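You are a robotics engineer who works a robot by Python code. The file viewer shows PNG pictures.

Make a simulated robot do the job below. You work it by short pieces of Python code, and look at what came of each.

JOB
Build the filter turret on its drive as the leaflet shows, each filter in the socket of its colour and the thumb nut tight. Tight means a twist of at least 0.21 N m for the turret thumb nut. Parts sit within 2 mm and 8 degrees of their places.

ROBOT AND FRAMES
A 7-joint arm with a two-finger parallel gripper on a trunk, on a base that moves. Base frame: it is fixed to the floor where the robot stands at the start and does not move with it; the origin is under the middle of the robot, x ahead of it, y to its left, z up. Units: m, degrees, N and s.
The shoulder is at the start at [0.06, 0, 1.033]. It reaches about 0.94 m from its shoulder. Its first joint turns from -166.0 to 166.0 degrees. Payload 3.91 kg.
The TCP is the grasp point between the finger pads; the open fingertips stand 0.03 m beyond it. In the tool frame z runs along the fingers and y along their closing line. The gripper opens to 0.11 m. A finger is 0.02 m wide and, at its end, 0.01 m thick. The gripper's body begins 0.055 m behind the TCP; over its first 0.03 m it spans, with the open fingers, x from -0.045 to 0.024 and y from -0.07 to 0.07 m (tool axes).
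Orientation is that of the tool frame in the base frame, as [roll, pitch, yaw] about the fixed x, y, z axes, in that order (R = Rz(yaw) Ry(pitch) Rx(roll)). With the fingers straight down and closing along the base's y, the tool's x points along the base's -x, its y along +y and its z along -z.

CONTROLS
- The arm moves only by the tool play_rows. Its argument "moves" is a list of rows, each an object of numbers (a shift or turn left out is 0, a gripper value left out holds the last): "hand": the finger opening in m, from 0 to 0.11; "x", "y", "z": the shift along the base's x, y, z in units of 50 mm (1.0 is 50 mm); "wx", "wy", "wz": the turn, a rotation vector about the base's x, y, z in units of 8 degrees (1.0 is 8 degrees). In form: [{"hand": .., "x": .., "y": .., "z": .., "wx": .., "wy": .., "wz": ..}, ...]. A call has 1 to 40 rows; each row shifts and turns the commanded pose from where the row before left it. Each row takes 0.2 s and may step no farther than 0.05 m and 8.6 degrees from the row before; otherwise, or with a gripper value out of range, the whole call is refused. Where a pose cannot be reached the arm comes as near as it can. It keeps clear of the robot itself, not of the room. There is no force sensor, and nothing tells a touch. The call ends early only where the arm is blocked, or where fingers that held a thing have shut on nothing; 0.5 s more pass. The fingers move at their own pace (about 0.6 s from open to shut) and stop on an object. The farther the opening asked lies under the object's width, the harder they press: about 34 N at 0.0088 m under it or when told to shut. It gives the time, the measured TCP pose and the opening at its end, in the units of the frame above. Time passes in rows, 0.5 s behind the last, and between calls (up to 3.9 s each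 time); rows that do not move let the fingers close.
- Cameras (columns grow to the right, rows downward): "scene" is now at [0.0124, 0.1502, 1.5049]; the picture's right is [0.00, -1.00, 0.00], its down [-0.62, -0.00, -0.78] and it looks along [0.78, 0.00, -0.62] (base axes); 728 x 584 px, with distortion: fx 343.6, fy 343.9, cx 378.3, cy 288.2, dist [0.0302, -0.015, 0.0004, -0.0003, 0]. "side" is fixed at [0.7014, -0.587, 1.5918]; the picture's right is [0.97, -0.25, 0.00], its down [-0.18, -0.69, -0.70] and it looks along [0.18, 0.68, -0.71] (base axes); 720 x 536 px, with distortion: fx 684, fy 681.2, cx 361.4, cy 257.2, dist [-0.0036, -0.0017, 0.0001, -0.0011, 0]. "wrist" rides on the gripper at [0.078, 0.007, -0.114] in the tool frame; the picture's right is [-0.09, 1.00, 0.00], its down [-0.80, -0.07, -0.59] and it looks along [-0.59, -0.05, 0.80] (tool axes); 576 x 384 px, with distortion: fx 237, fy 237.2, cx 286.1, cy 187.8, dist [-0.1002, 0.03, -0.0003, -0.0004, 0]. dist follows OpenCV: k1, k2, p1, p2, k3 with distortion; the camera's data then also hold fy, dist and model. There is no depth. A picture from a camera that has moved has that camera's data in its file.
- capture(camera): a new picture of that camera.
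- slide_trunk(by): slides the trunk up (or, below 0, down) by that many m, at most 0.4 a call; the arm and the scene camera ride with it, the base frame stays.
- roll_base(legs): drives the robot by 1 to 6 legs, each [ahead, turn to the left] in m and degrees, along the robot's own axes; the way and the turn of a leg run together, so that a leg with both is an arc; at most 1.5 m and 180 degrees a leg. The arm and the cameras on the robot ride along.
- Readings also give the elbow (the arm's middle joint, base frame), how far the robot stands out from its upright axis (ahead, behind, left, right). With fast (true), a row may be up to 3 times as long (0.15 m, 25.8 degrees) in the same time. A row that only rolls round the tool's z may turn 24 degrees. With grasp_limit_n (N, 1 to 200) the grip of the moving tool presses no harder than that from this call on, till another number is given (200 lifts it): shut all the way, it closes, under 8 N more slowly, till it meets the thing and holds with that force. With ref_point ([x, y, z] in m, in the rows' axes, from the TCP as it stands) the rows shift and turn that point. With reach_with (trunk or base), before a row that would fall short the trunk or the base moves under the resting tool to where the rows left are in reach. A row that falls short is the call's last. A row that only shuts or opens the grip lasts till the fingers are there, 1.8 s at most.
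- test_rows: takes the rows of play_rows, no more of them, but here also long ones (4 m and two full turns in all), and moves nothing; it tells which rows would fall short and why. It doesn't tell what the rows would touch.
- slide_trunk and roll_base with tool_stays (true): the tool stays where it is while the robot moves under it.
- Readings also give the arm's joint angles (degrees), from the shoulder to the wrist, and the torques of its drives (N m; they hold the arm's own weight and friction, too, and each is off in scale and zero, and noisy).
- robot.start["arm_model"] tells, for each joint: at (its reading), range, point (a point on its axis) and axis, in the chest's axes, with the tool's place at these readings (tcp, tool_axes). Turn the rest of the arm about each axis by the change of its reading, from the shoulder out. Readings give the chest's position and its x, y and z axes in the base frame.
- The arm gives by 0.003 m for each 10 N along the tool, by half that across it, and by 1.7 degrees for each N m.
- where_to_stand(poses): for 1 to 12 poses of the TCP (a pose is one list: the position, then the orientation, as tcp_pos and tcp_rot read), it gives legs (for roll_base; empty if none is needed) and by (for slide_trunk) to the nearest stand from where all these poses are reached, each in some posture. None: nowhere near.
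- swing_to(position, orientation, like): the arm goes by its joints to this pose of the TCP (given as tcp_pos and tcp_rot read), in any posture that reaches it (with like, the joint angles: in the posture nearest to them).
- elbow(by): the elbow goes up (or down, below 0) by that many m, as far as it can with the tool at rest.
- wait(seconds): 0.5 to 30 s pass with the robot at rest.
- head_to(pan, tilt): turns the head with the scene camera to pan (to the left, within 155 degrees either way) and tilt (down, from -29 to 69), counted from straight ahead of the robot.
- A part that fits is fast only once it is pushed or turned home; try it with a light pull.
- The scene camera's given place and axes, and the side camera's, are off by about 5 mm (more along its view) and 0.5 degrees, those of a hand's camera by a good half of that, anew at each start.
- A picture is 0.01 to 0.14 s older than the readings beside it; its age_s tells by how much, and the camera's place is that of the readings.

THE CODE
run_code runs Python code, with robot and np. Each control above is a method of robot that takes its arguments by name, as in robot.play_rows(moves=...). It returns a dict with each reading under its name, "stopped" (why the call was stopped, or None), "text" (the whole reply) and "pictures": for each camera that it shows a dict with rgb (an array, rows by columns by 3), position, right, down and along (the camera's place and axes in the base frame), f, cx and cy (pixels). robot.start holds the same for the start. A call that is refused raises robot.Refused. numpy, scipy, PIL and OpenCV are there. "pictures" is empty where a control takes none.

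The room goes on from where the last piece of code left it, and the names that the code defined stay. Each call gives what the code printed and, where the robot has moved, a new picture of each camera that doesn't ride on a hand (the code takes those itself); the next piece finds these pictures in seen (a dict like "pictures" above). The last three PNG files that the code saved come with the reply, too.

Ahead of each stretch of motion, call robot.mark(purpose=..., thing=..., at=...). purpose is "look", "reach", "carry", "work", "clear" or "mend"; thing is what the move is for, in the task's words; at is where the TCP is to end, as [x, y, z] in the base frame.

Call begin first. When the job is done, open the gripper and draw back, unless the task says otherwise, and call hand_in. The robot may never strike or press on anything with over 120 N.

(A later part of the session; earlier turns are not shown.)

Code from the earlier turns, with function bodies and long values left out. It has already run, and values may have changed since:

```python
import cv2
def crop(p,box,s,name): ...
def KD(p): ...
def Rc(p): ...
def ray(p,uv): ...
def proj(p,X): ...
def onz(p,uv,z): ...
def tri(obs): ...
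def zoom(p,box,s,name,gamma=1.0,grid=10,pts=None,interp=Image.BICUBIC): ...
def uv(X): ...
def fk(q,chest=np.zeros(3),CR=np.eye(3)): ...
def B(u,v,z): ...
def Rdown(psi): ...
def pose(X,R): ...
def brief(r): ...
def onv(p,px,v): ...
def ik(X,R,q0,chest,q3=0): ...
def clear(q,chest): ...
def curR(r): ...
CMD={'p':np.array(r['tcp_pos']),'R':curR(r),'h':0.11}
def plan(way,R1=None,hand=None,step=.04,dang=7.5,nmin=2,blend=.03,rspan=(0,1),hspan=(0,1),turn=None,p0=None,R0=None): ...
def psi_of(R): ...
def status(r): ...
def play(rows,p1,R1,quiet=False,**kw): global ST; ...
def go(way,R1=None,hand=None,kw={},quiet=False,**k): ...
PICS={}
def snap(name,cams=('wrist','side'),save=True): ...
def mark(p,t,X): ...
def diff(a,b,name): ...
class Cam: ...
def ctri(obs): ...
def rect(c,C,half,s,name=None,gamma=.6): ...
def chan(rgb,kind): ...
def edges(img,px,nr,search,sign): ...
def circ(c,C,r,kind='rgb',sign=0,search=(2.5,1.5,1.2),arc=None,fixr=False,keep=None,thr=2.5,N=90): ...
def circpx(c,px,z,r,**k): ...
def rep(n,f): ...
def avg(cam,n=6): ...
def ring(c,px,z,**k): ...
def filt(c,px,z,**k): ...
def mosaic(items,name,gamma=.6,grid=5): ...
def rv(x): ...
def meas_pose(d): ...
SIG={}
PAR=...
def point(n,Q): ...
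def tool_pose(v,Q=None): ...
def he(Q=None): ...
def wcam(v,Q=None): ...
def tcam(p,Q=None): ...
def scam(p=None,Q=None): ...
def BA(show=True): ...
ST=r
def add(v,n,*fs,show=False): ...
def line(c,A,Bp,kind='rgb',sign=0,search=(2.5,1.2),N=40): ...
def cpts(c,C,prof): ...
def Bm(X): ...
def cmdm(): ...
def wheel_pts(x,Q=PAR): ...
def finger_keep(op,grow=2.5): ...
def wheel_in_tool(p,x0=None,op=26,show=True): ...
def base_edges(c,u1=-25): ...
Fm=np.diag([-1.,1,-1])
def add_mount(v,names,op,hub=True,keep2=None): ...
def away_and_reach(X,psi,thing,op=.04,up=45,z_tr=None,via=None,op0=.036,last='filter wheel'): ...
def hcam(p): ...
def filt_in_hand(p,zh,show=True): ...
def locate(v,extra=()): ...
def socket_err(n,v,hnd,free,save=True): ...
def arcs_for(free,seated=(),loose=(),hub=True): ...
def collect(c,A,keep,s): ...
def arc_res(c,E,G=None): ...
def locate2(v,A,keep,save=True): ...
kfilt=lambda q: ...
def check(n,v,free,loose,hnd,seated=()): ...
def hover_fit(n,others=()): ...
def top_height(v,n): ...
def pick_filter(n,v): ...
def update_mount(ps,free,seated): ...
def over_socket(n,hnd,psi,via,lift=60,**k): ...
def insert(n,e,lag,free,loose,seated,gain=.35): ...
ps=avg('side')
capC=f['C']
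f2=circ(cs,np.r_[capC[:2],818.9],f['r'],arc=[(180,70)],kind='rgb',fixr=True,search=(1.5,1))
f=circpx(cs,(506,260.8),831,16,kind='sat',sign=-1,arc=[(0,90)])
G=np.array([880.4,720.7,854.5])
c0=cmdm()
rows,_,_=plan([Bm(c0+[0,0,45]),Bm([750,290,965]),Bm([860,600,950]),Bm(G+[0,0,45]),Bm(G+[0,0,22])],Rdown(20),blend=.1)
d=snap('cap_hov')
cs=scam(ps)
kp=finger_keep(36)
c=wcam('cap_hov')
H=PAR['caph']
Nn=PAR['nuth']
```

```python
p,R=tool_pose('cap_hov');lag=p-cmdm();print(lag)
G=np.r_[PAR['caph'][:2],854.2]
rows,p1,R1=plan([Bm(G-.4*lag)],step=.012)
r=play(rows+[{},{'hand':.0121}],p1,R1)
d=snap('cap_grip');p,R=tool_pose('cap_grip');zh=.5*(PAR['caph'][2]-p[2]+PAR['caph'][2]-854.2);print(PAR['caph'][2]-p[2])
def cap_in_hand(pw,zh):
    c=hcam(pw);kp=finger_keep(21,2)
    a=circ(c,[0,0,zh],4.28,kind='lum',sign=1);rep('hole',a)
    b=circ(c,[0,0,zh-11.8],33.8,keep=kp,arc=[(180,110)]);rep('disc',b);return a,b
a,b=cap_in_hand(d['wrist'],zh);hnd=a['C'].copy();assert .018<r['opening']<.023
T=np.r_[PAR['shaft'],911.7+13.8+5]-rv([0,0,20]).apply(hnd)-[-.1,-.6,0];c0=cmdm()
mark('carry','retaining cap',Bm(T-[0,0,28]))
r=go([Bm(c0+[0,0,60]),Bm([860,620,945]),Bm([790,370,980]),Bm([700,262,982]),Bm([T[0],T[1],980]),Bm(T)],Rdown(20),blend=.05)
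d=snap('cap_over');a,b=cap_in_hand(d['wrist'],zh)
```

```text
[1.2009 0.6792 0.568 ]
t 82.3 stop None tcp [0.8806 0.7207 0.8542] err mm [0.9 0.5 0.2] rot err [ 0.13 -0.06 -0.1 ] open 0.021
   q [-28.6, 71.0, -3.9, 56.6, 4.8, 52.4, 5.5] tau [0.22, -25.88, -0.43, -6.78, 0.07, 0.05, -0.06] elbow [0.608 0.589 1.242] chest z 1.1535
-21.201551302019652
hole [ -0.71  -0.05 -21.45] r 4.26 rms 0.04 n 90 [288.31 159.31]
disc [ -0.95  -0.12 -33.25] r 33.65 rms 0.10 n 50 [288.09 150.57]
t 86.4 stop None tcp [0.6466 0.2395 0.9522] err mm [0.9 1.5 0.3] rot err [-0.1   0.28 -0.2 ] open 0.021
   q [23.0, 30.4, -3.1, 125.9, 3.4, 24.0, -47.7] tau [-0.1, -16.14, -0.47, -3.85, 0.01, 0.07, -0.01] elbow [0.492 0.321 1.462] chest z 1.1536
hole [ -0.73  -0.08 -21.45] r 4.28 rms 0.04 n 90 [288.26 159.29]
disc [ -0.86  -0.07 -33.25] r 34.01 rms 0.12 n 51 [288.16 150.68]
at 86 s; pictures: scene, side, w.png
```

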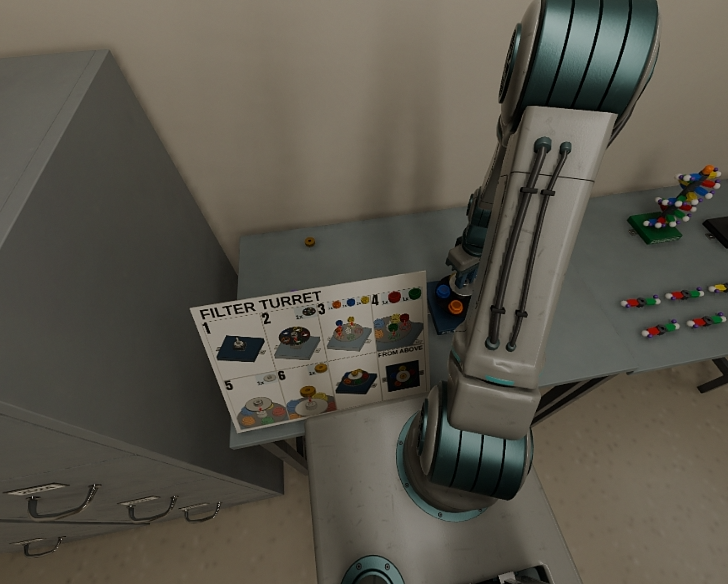

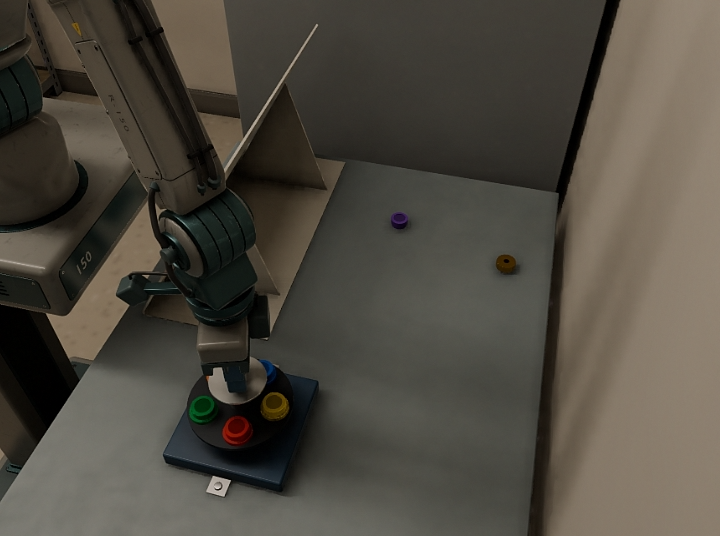

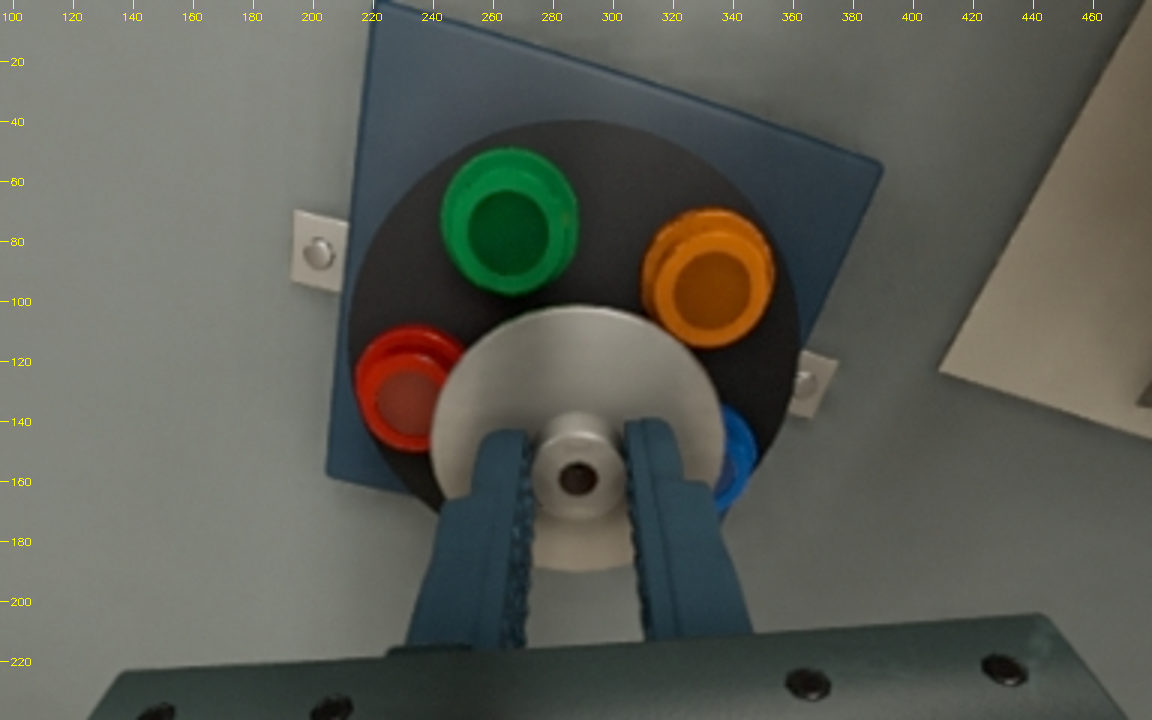

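```python
cs=scam(PICS['cap_hov']['side'])
for n in 'obyrg':
    X=point('m'+n,PAR)+[0,0,9.85];b_=circ(cs,X,9.8,search=(1.5,1,1));PAR['seat_'+n]=b_['C']-[0,0,.3];print(n,(b_['C']-X).round(2))
k21=finger_keep(21,2);kcap=lambda q:k21(q)&(np.hypot(q[:,0]-288.5,(q[:,1]-145)*1.1)>52)
p,R=locate2('cap_over',arcs_for('',seated='ogr',hub=False),kcap)
hnd[:2]=[-.8,-.07]
bot=p+R.apply(Fm@(hnd-[0,0,13.8]));print('foot-tip',bot-point('tip',PAR),'tcp-cmd',p-cmdm())
cs=scam(d['side']);f=circ(cs,bot+[0,0,2.6],33.8,kind='lum',sign=-1,arc=[(180,100)]);rep('side disc',f);print(f['C']-bot)
for n in 'ogr': top_height('cap_over',n)
```

```text
o [-0.18 -0.02  0.  ]
b [-0.51  0.13  0.  ]
y [0.21 0.5  0.  ]
r [0.1 0.6 0. ]
g [0.13 0.49 0.  ]
cap_over [ 0.37 -0.14  1.1  -0.02  0.03 -0.05] [('pl', 110, -0.03, 0.13), ('gl', 47, -0.14, 0.14), ('gl', 47, -0.16, 0.16), ('gl', 32, 0.01, 0.09)]
foot-tip [1.1178 1.6297 5.4748] tcp-cmd [1.3129 1.1385 0.3762]
side disc [647.34 238.45 919.68] r 33.84 rms 0.25 n 50 [237.37 378.81]
[ 1.2343 -0.3223  2.6   ]
o glass - ring [0.09 0.29 7.13] [-0.3 -0.4  0.2 -0.2] 9.687258508553883 8.517041538861259
g glass - ring [0.06 0.43 9.85] [ 0.1  0.1 -0.1  0. ] 9.664557149681988 9.766421304009807
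r glass - ring [0.1  0.56 9.88] [-0. -0.  0. -0.] 9.864467153824094 9.739553908141911
at 86 s; pictures: w.png
```

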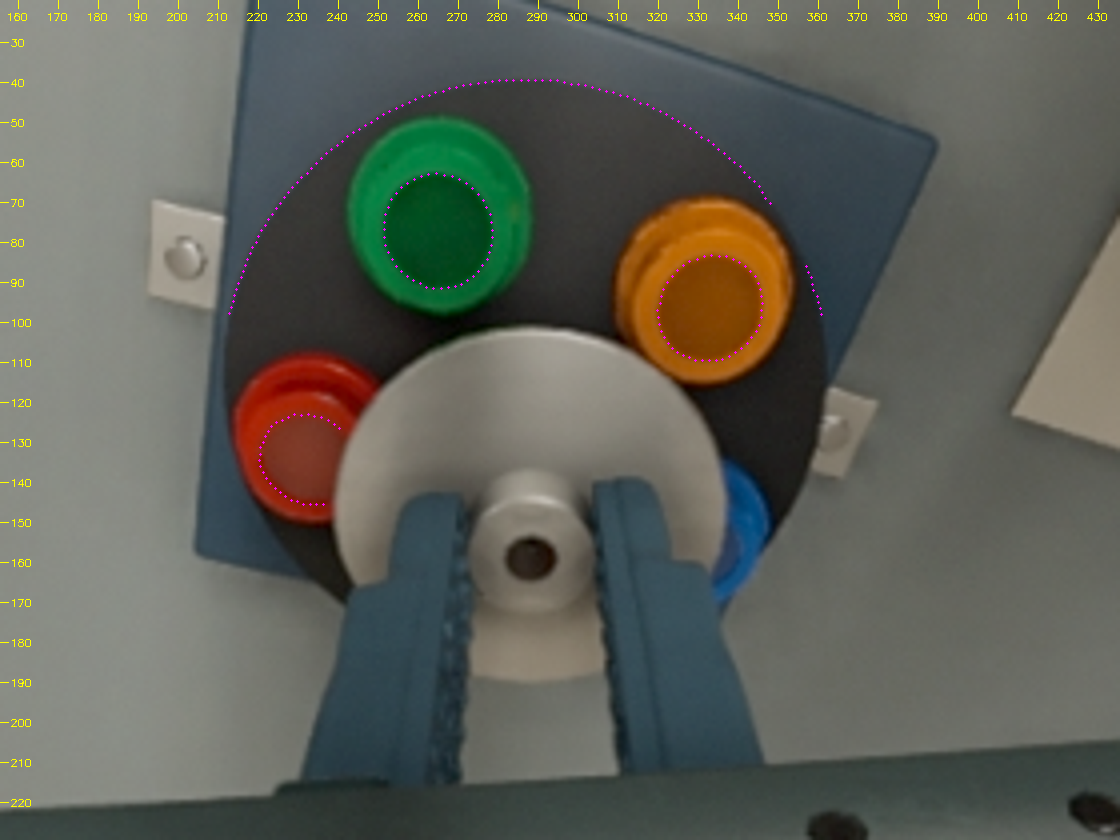

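```python
def cap_state(v):
    d=snap(v,save=False);p,R=locate2(v,arcs_for('',seated='ogr',hub=False),kcap)
    bot=p+R.apply(Fm@(hnd-[0,0,13.8]));e=bot-point('tip',PAR);print('foot-tip',e.round(2),'tcp-cmd',(p-cmdm()).round(2))
    cs=scam(d['side']);f=circ(cs,bot+[0,0,2.6],33.8,kind='lum',sign=-1,arc=[(180,100)]);print('side',(f['C'][:2]-PAR['shaft']).round(2));return e,p-cmdm()
cap_state('cap_over2')
r=go([CMD['p']+Bm([-.3,-.3,-3.6])],step=.004)
e,lag=cap_state('cap_over3')
```

```text
cap_over2 [ 0.38 -0.15  1.08 -0.01  0.03 -0.05] [('pl', 111, -0.02, 0.14), ('gl', 47, -0.17, 0.17), ('gl', 47, -0.16, 0.16), ('gl', 32, 0.03, 0.05)]
foot-tip [1.13 1.62 5.45] tcp-cmd [1.32 1.12 0.35]
side [2.34 1.33]
t 87.2 stop None tcp [0.6474 0.2395 0.9493] err mm [1.9 1.7 1. ] rot err [-0.1   0.28 -0.2 ] open 0.021
   q [23.1, 30.9, -3.0, 125.8, 3.4, 23.5, -47.8] tau [0.51, -15.45, -0.24, -4.12, 0.05, -0.07, -0.05] elbow [0.495 0.321 1.461] chest z 1.1536
cap_over3 [-0.41  0.19  0.83 -0.01  0.04 -0.02] [('pl', 111, -0.0, 0.15), ('gl', 47, -0.15, 0.15), ('gl', 47, -0.21, 0.21), ('gl', 32, 0.03, 0.11)]
foot-tip [1.33 1.54 2.38] tcp-cmd [1.8  1.37 0.88]
side [2.04 1.26]
at 87 s; pictures: scene, side, w.png
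```

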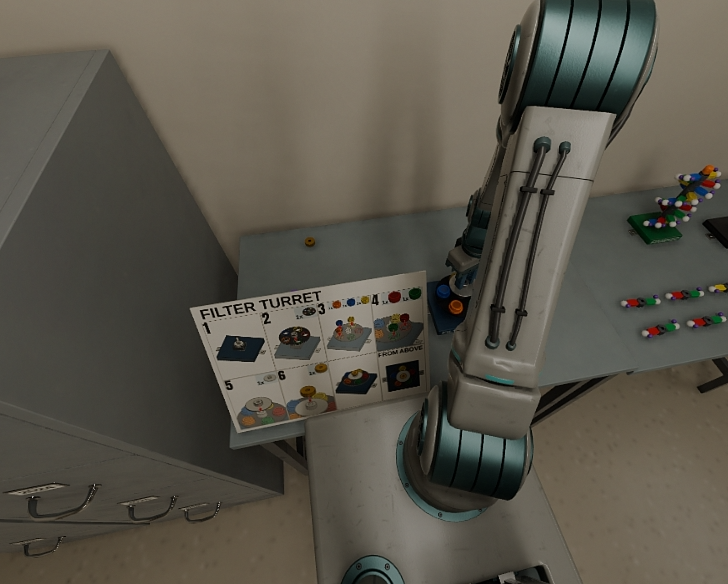

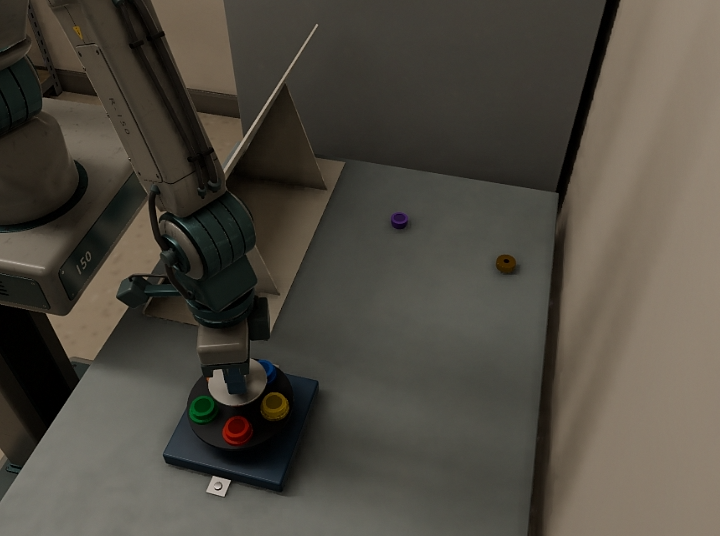

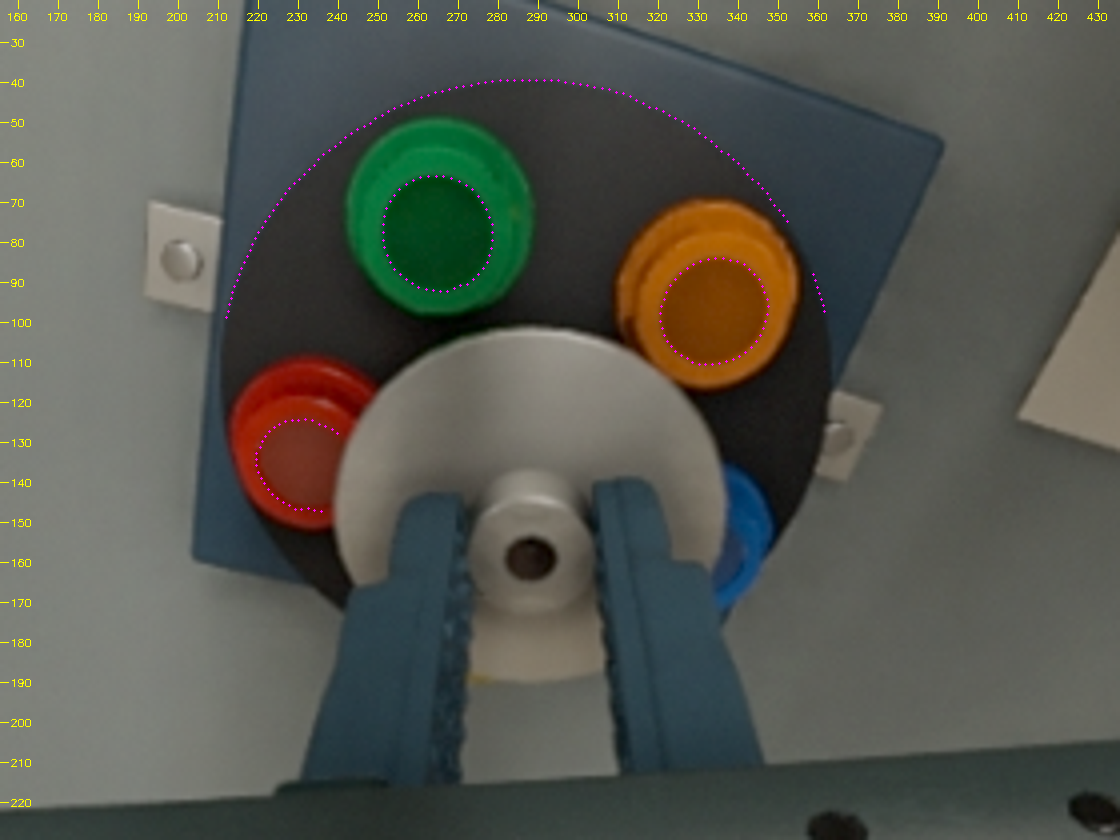

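```python
hnd=hnd+[.43,0,-.75]
r=go([CMD['p']+Bm([-1.5,-1.5,-.4])],step=.004)
e,lag=cap_state('cap_over4')
```

```text
t 87.9 stop None tcp [0.6452 0.2363 0.9478] err mm [ 1.3  0.1 -0.1] rot err [-0.1   0.28 -0.2 ] open 0.021
   q [23.6, 30.9, -2.9, 126.0, 3.4, 23.3, -48.2] tau [0.13, -16.24, -0.33, -3.45, 0.0, -0.04, -0.02] elbow [0.493 0.32  1.46 ] chest z 1.1536
cap_over4 [-0.08  0.75  0.58 -0.    0.04 -0.05] [('pl', 110, -0.02, 0.17), ('gl', 47, -0.13, 0.13), ('gl', 47, -0.14, 0.14), ('gl', 29, 0.0, 0.11)]
foot-tip [-0.49 -0.65  0.9 ] tcp-cmd [1.06 0.52 0.55]
side [-0.42 -0.77]
at 88 s; pictures: scene, side, w.png
```

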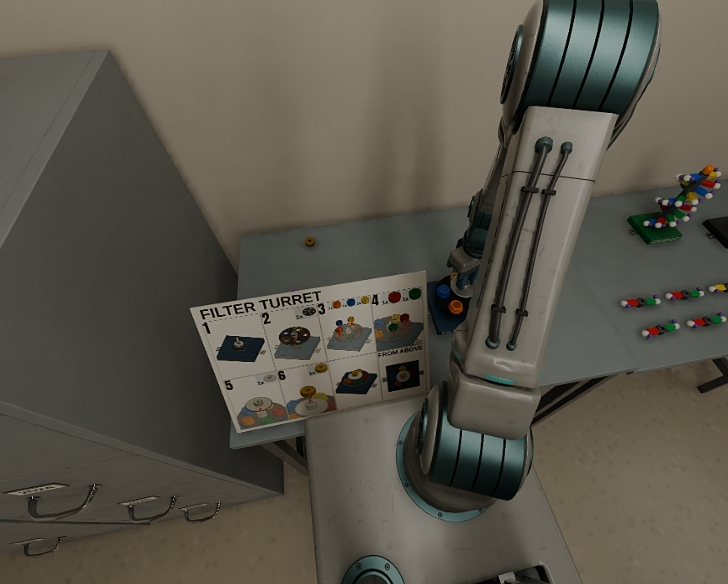

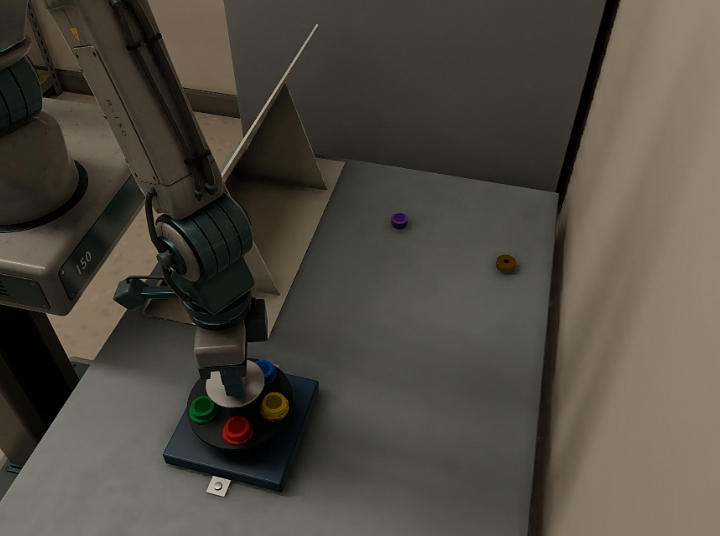

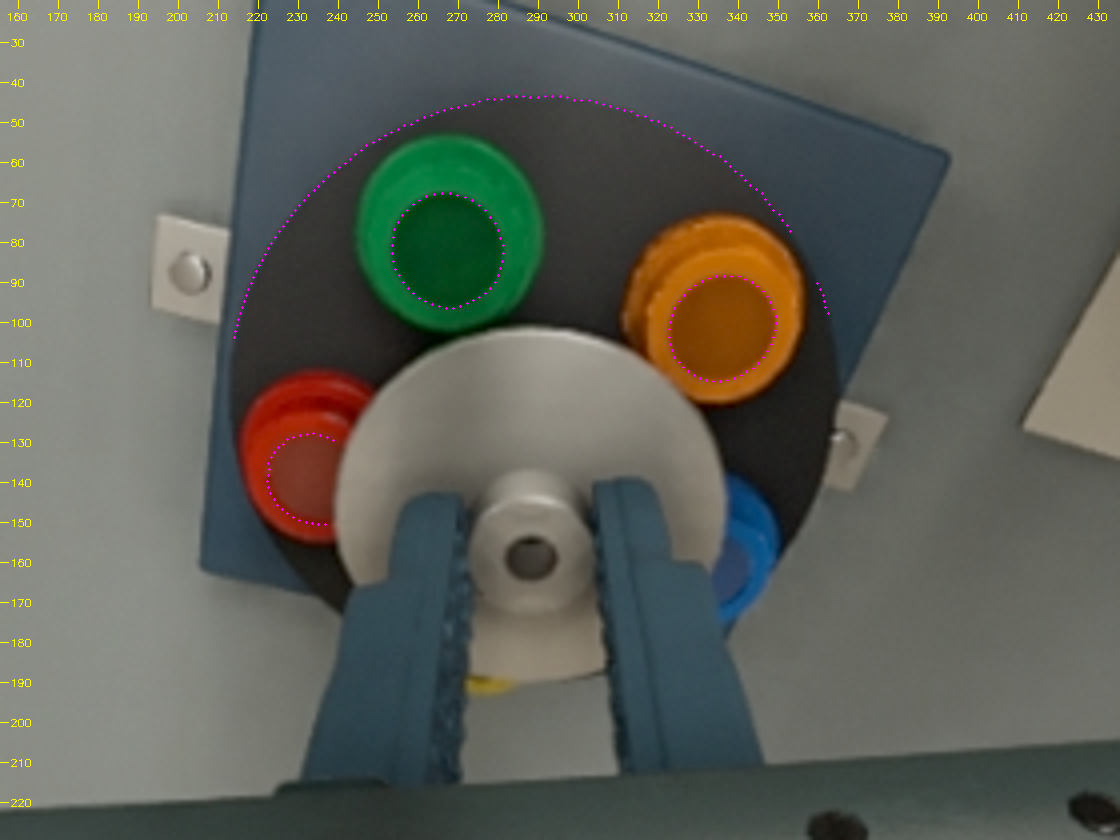

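```python
r=go([CMD['p']+Bm([.6,.8,-1]),CMD['p']+Bm([.7,.9,-6])],step=.003,blend=0)
e,lag=cap_state('cap_in');a,b=cap_in_hand(PICS['cap_in']['wrist'],zh)
if lag[2]<1.8 and abs(b['C'][0]+.86)<.4 and abs(a['C'][0]+.73)<.4:
    r=go([CMD['p']+Bm([*(-e[:2]*.5),-(e[2]-lag[2]+22.6+1.2)])],step=.007)
    d=snap('cap_seat');print(tool_pose('cap_seat')[0],cmdm())
```

```text
t 88.9 stop None tcp [0.6451 0.2387 0.9435] err mm [0.4 1.5 1.6] rot err [-0.1   0.28 -0.2 ] open 0.021
   q [23.5, 31.7, -2.9, 126.0, 3.4, 22.5, -48.1] tau [0.49, -15.74, -0.14, -3.51, 0.08, -0.05, 0.0] elbow [0.497 0.318 1.457] chest z 1.1536
cap_in [ 0.06 -0.28  0.55 -0.    0.02 -0.05] [('pl', 108, 0.01, 0.16), ('gl', 44, -0.12, 0.12), ('gl', 47, -0.15, 0.15), ('gl', 31, -0.02, 0.08)]
foot-tip [ 0.03  0.4  -4.37] tcp-cmd [0.91 0.64 1.28]
side [0.11 0.23]
hole [ -0.74  -0.06 -21.45] r 4.30 rms 0.06 n 90 [288.29 159.28]
disc [ -0.87  -0.1  -33.25] r 33.97 rms 0.12 n 51 [288.12 150.67]
t 90.0 stop None tcp [0.646  0.2378 0.9238] err mm [ 1.4  0.9 -0. ] rot err [-0.07  0.19 -0.2 ] open 0.021
   q [23.9, 34.4, -2.4, 125.8, 3.5, 20.0, -48.2] tau [0.68, -15.45, 0.11, -3.33, 0.16, -0.07, -0.07] elbow [0.508 0.307 1.443] chest z 1.1537
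[646.5076 237.4274 923.2816] [644.6317 236.9368 923.8009]
at 90 s; pictures: scene, side, w.png
```

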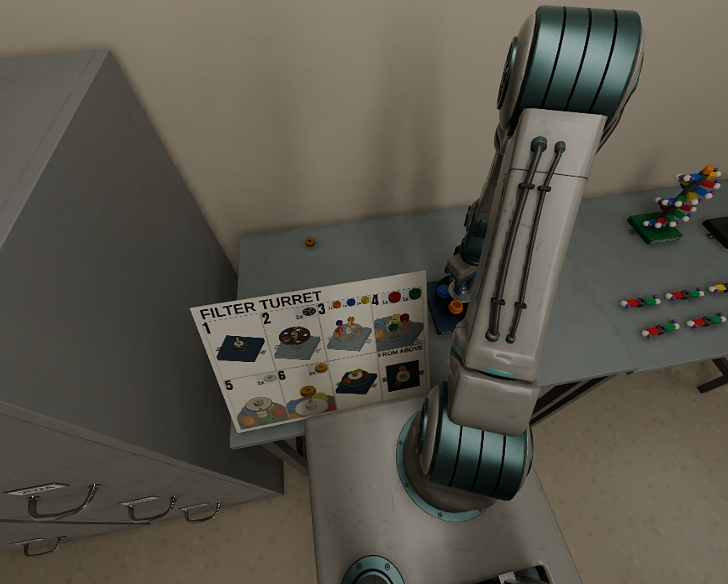

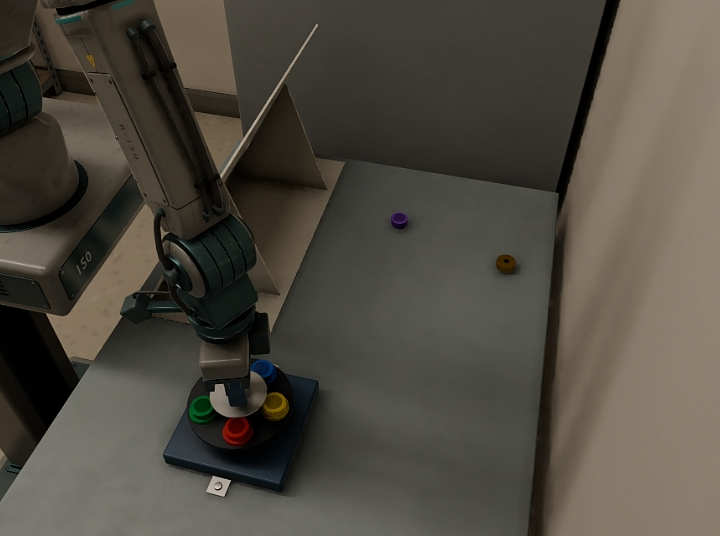

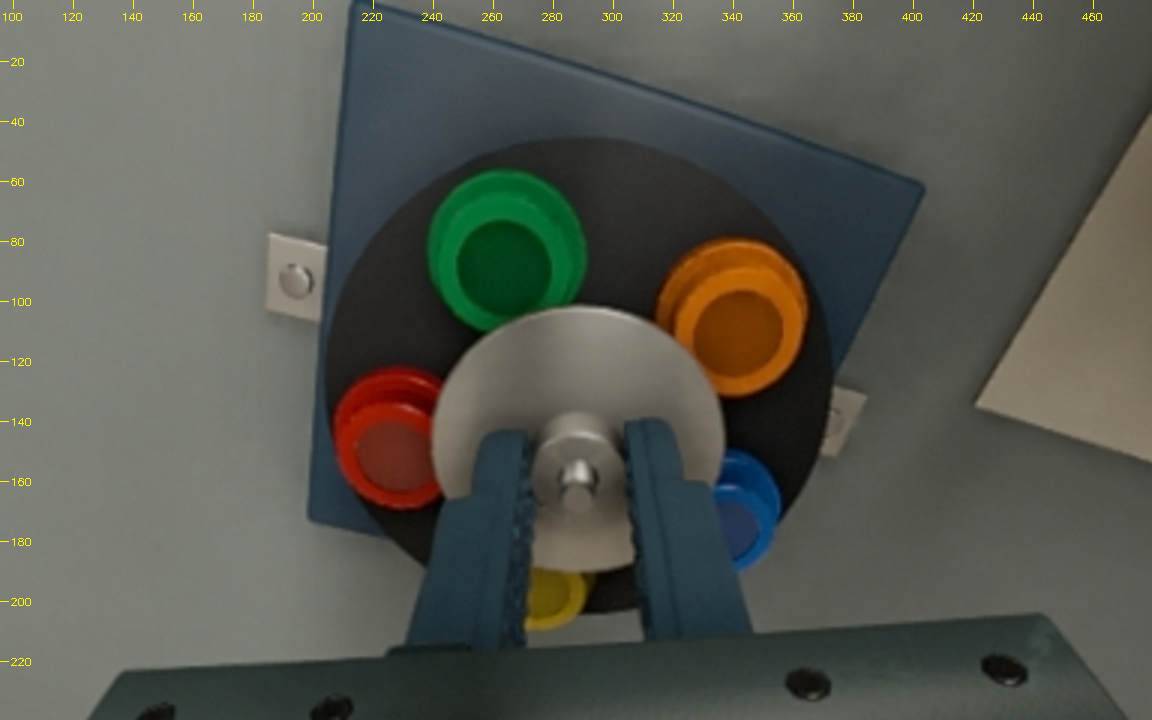

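```python
for s in (1,-1): print(robot.test_rows(moves=[{'wz':s*1.25}]*30)['text'])
G=np.r_[PAR['nuth'][:2],854]
r=away_and_reach(G+[0,0,20],20,'thumb nut',op=.042,via=[[720,275,955],[800,375,955],[915,560,930]],up=28,op0=.032,last='retaining cap')
d=snap('nut_hov')
zoom(d['side'],(180,350,300,460),8,'a.png',.7)
```

```text
would fall short: row 20, 21, 22, 23, 24, 25, 26, 27, 28, 29, 30 (row 20: joint 7 at its end (1 is at the shoulder); short by 0.0 m and 6.0 degrees; another posture of the arm reaches the last pose; with reach_with the robot looks for a place from which the rows are in reach)
would fall short: row 29, 30 (row 29: joint 7 at its end (1 is at the shoulder); short by 0.0 m and 5.0 degrees; another posture of the arm reaches the last pose; with reach_with the robot looks for a place from which the rows are in reach)
t 94.7 stop None tcp [0.9333 0.5968 0.8745] err mm [-2.4 -0.6  0.5] rot err [-0.1   0.28 -0.2 ] open 0.0418
   q [-17.7, 69.7, -5.2, 55.5, 5.9, 55.3, -6.5] tau [0.63, -26.85, -0.45, -6.73, 0.11, -0.05, -0.07] elbow [0.637 0.521 1.253] chest z 1.1533
at 95 s; pictures: scene, side, w.png, a.png
```

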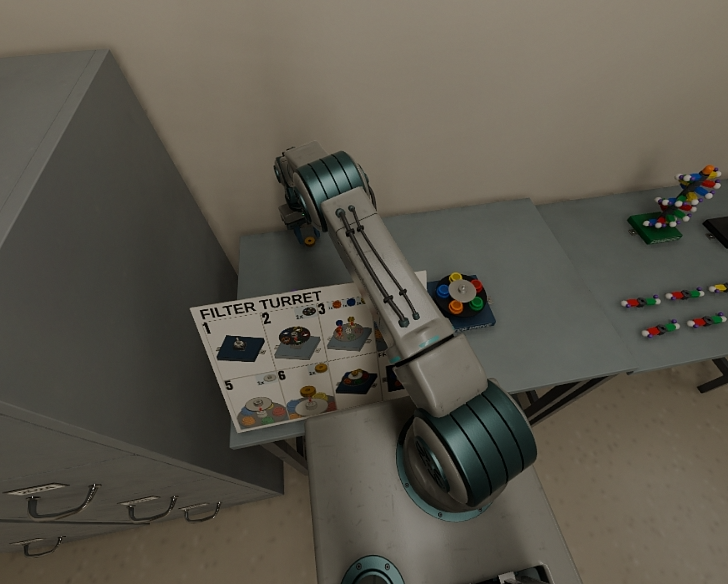

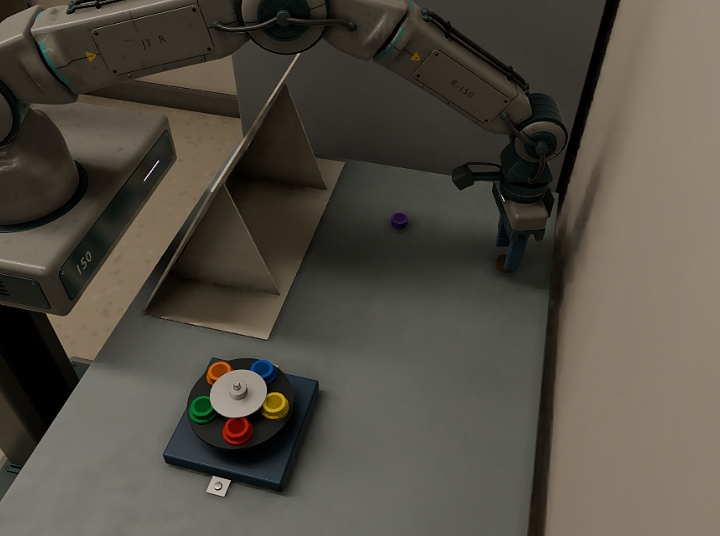

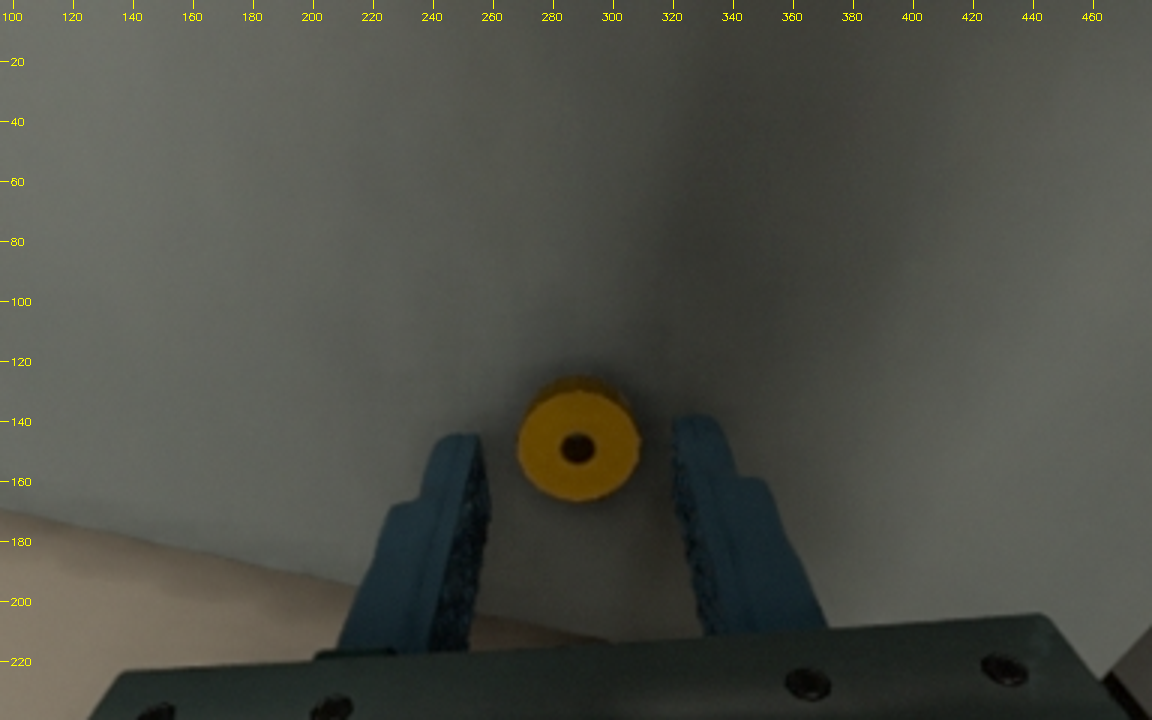

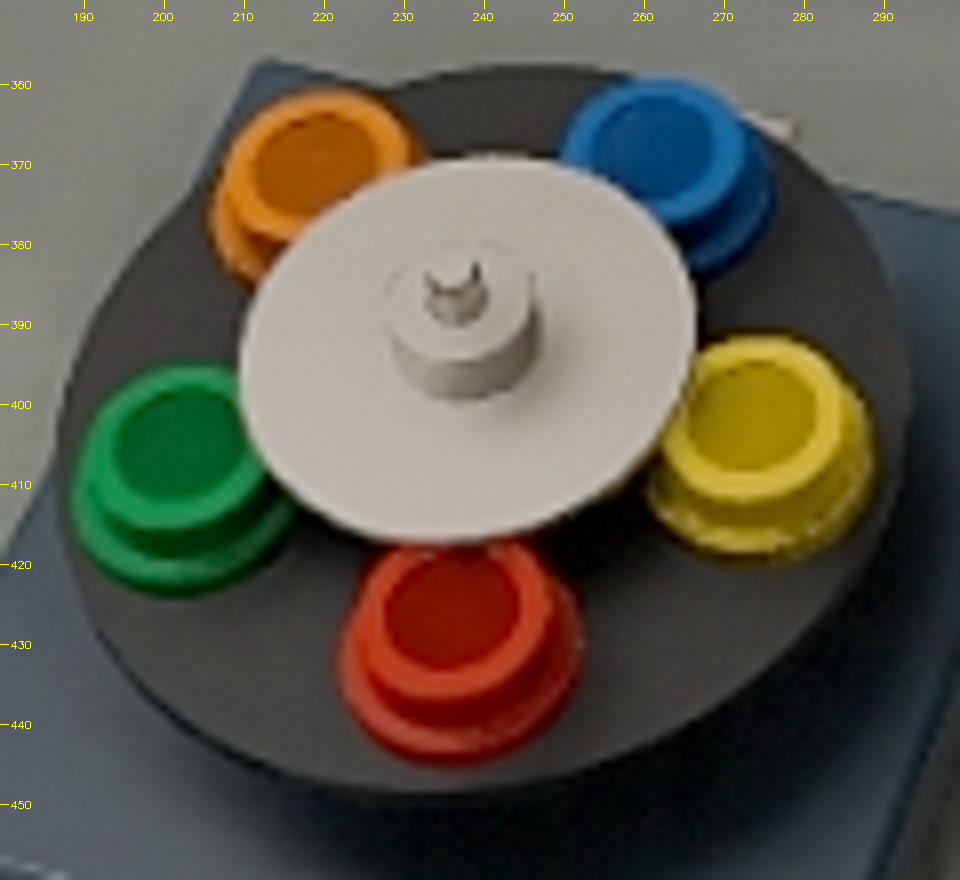

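```python
ps2=avg('side');cs=scam(ps2);sh=PAR['shaft'];vd=(sh-cs.o[:2]);D_=np.linalg.norm(vd);vd/=D_
def zside(f): return f['C'][2]+((f['C'][:2]-sh)@vd)*(cs.o[2]-f['C'][2])/D_
f=circ(cs,np.r_[sh,892],33.7,kind='lum',sign=-1,arc=[(0,85)],fixr=True);print('disc top',zside(f))
f=circ(cs,np.r_[sh,890],33.7,kind='lum',sign=-1,arc=[(180,85)],fixr=True);print('disc near',zside(f))
f=circ(cs,np.r_[sh,902.5],10.4,kind='lum',sign=-1,arc=[(190,60)],fixr=True,search=(1.5,1));print('boss top',zside(f))
for n in 'obyrg':
    X=point('m'+n,PAR)+[0,0,9.85];b_=circ(cs,X,9.8,search=(1.5,1,1),fixr=True);PAR['seat_'+n]=b_['C']-[0,0,.3];print(n,(b_['C']-X).round(2))
c=wcam('nut_hov');a=circ(c,PAR['nuth'],4.17,kind='lum',sign=1,search=(3,1.5,1.2));b=circ(c,a['C'],14.5,kind='sat',sign=-1);add('nut_hov','nuth',a,b,show=True)
p,R=locate('nut_hov');lag=p-cmdm();print(lag)
zoom(c.p,(260,118,318,174),16,'a.png',.7)
```

```text
disc top 892.3799652986952
disc near 892.0648195546294
boss top 903.2955818977222
o [-0.18  0.01  0.  ]
b [-0.5   0.11  0.  ]
y [0.18 0.53 0.  ]
r [0.11 0.61 0.  ]
g [0.19 0.55 0.  ]
nut_hov nuth [935.12 596.55 833.38] r 4.20 rms 0.05 n 90 [288.14 149.23]
nut_hov nuth [934.95 596.63 833.38] r 14.69 rms 0.12 n 90 [288.31 149.05]
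nut_hov ['nuth'] [ 0.44  0.66  0.29  0.03 -0.02  0.  ] res 0.3
[-1.7769 -0.4864  0.4673]
at 95 s; pictures: a.png
```

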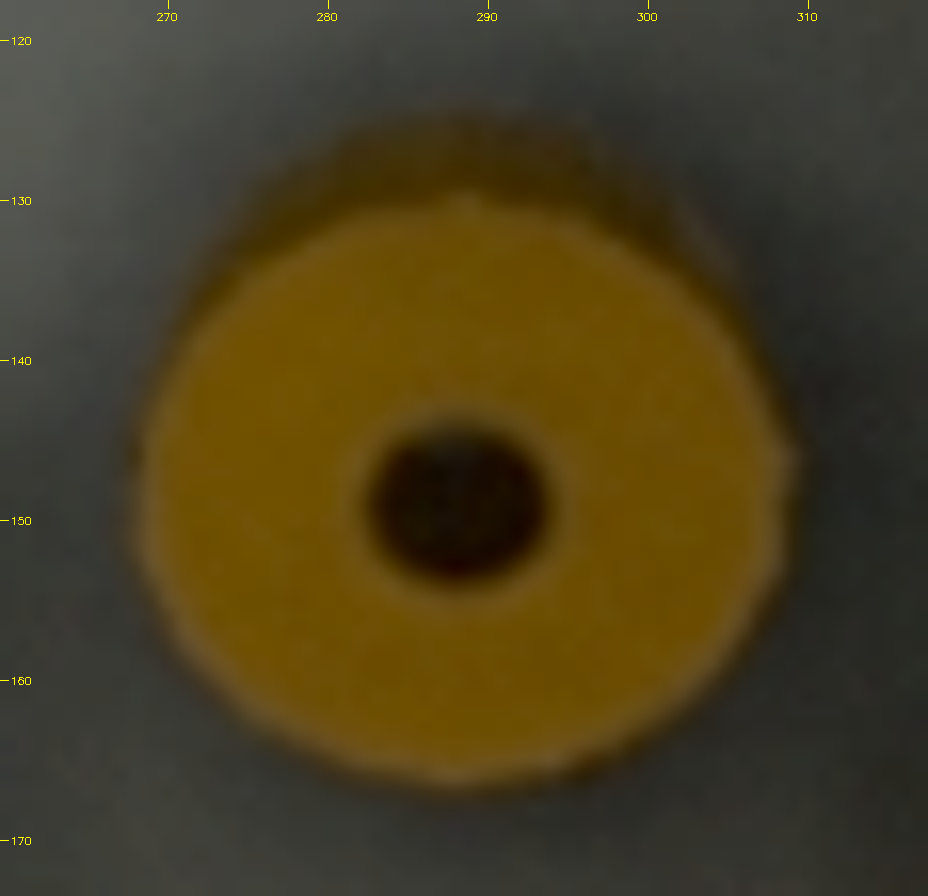

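```python
G=np.r_[PAR['nuth'][:2],853.6]
rows,p1,R1=plan([Bm(G-.15*lag)],step=.012)
r=play(rows+[{},{'hand':.017}],p1,R1)
d=snap('nut_grip');p,R=tool_pose('nut_grip');zn=.5*(PAR['nuth'][2]-p[2]+PAR['nuth'][2]-854.0);print(PAR['nuth'][2]-p[2])
def nut_in_hand(pw,zn,show=True):
    c=hcam(pw);kp=finger_keep(28,1.5)
    a=circ(c,[0,0,zn],4.2,kind='lum',sign=1,search=(3,1.5,1.2));b=circ(c,a['C'],14.6,kind='sat',sign=-1,keep=kp)
    if show: rep('hole',a);rep('rim',b)
    return a,b
a,b=nut_in_hand(d['wrist'],zn);hnd=a['C'].copy();assert .026<r['opening']<.032
PS=140
T=np.r_[PAR['shaft'],911.7+14.7+4]-rv([0,0,PS]).apply(hnd)-[.4,0,.4];c0=cmdm()
mark('carry','thumb nut',Bm(T-[0,0,6]))
r=go([Bm(c0+[0,0,60]),Bm([900,540,945]),Bm([790,360,975]),Bm([700,262,975]),Bm([T[0],T[1],972]),Bm(T)],Rdown(PS),blend=.05,dang=8.2)
d=snap('nut_over');a,b=nut_in_hand(d['wrist'],zn)
```

```text
t 96.0 stop None tcp [0.9356 0.5968 0.8567] err mm [-0.4 -0.6  3.2] rot err [-0.1   0.28 -0.2 ] open 0.0289
   q [-17.6, 72.1, -5.1, 53.8, 5.9, 54.6, -6.4] tau [0.38, -25.9, -0.55, -6.76, 0.1, -0.09, -0.02] elbow [0.639 0.524 1.238] chest z 1.1533
-22.577746800808654
hole [  0.36  -0.08 -21.6 ] r 4.20 rms 0.05 n 90 [288.38 160.61]
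rim [  0.44   0.06 -21.6 ] r 14.73 rms 0.13 n 57 [288.61 160.7 ]
t 99.8 stop None tcp [0.6432 0.2346 0.9534] err mm [-1.6 -2.3  1.8] rot err [ 0.14  0.01 -0.2 ] open 0.0289
   q [45.0, 32.0, 21.5, 126.2, -26.1, 26.0, -141.6] tau [-0.03, -15.61, 1.56, -4.09, 0.02, 0.08, 0.0] elbow [0.458 0.258 1.458] chest z 1.1536
hole [  0.31  -0.12 -21.6 ] r 4.21 rms 0.07 n 85 [288.32 160.56]
rim [  0.35  -0.06 -21.6 ] r 14.74 rms 0.22 n 35 [288.42 160.6 ]
at 100 s; pictures: scene, side, w.png
```

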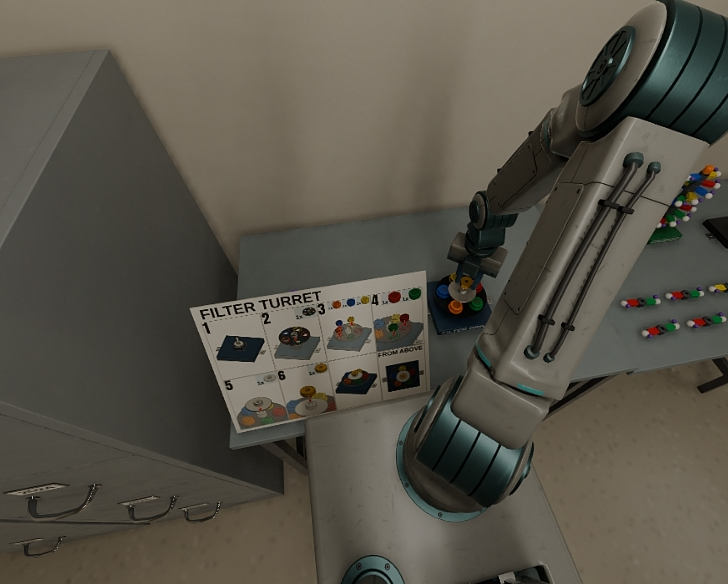

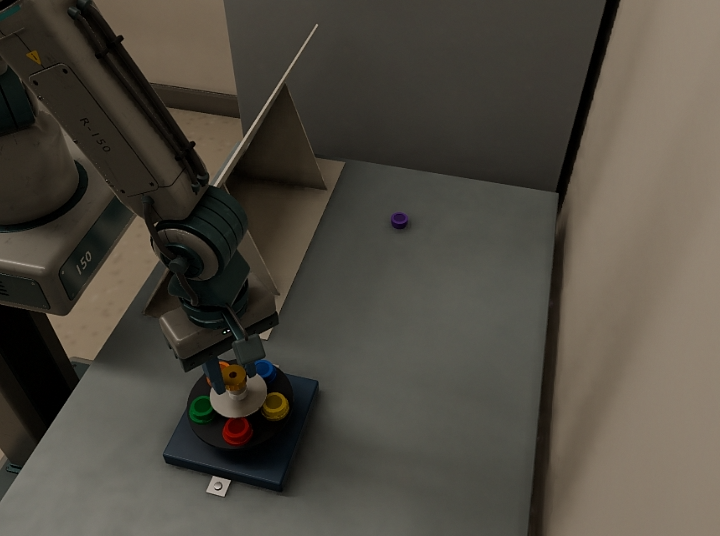

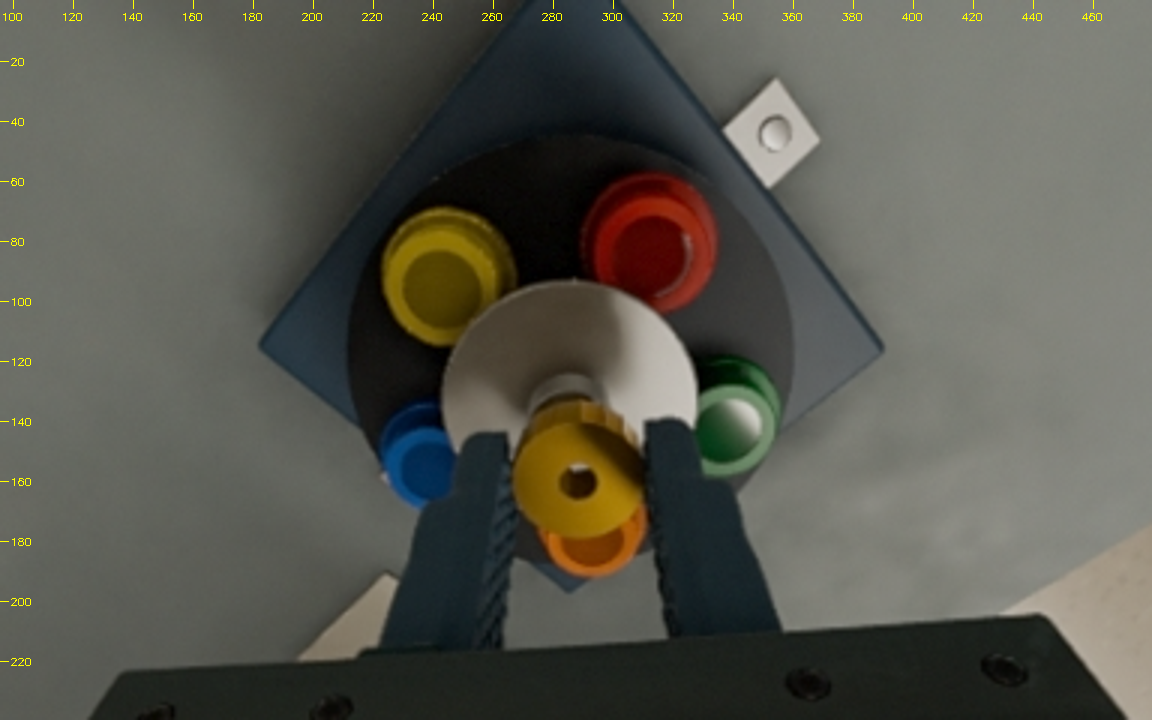

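```python
k29=finger_keep(29,2)
def locate_nut(v,save=True,op=29):
    c=wcam(v);poly=cpts(c,PAR['shaft'],[(35.5,891.5)]).astype(np.float32);kf=finger_keep(op,2)
    kp=lambda q:kf(q)&(np.hypot(q[:,0]-288.5,(q[:,1]-156)*.92)>25)&np.array([cv2.pointPolygonTest(poly,(float(x),float(y)),False)<0 for x,y in q])
    return locate2(v,arcs_for('',seated='obyrg',hub=False),kp,save)
def nut_state(v,new=True):
    d=snap(v,save=False) if new else PICS[v];p,R=locate_nut(v)
    a,b=nut_in_hand(d['wrist'],zn,False);top=p+R.apply(Fm@a['C']);cs=scam(d['side'])
    print('top-axis',(top-np.r_[PAR['shaft'],0]).round(2),'tcp',p.round(2),'tcp-cmd',(p-cmdm()).round(2),'in hand',a['C'].round(2),round(b['r'],2))
    try:
        f=circ(cs,top,4.2,kind='lum',sign=1);print('side',(f['C'][:2]-PAR['shaft']).round(2),round(f['r'],2),round(f['rms'],2),'tri',ctri([(wcam(v),a['px']),(cs,f['px'])]))
    except Exception as e: print('side hidden')
    return top-np.r_[PAR['shaft'],0],p-cmdm()
e,lag=nut_state('nut_over2')
sc_=avg('scene');cc=Cam(sc_)
mosaic([(PICS['nut_over2']['side'],(205,350,270,420),9),(sc_,(435,262,492,320),11)],'a.png',.7,10)
```

```text
nut_over2 [ 0.35 -0.45  0.3  -0.02 -0.03  0.01] [('pl', 113, -0.08, 0.24), ('gl', 22, -0.08, 0.14), ('gl', 22, 0.1, 0.14), ('gl', 40, -0.04, 0.05), ('gl', 34, 0.04, 0.13), ('gl', 27, 0.14, 0.21)]
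top-axis [ -0.72  -2.09 931.57] tcp [644.43 234.69 953.17] tcp-cmd [-0.38 -2.16  1.57] in hand [  0.33  -0.14 -21.6 ] 14.73
side [-0.89 -1.67] 4.3 0.1 tri (array([644.8456, 234.4138, 933.2227]), array([0.1, 0.1, 0.1, 0. ]))
at 100 s; pictures: w.png, a.png
```

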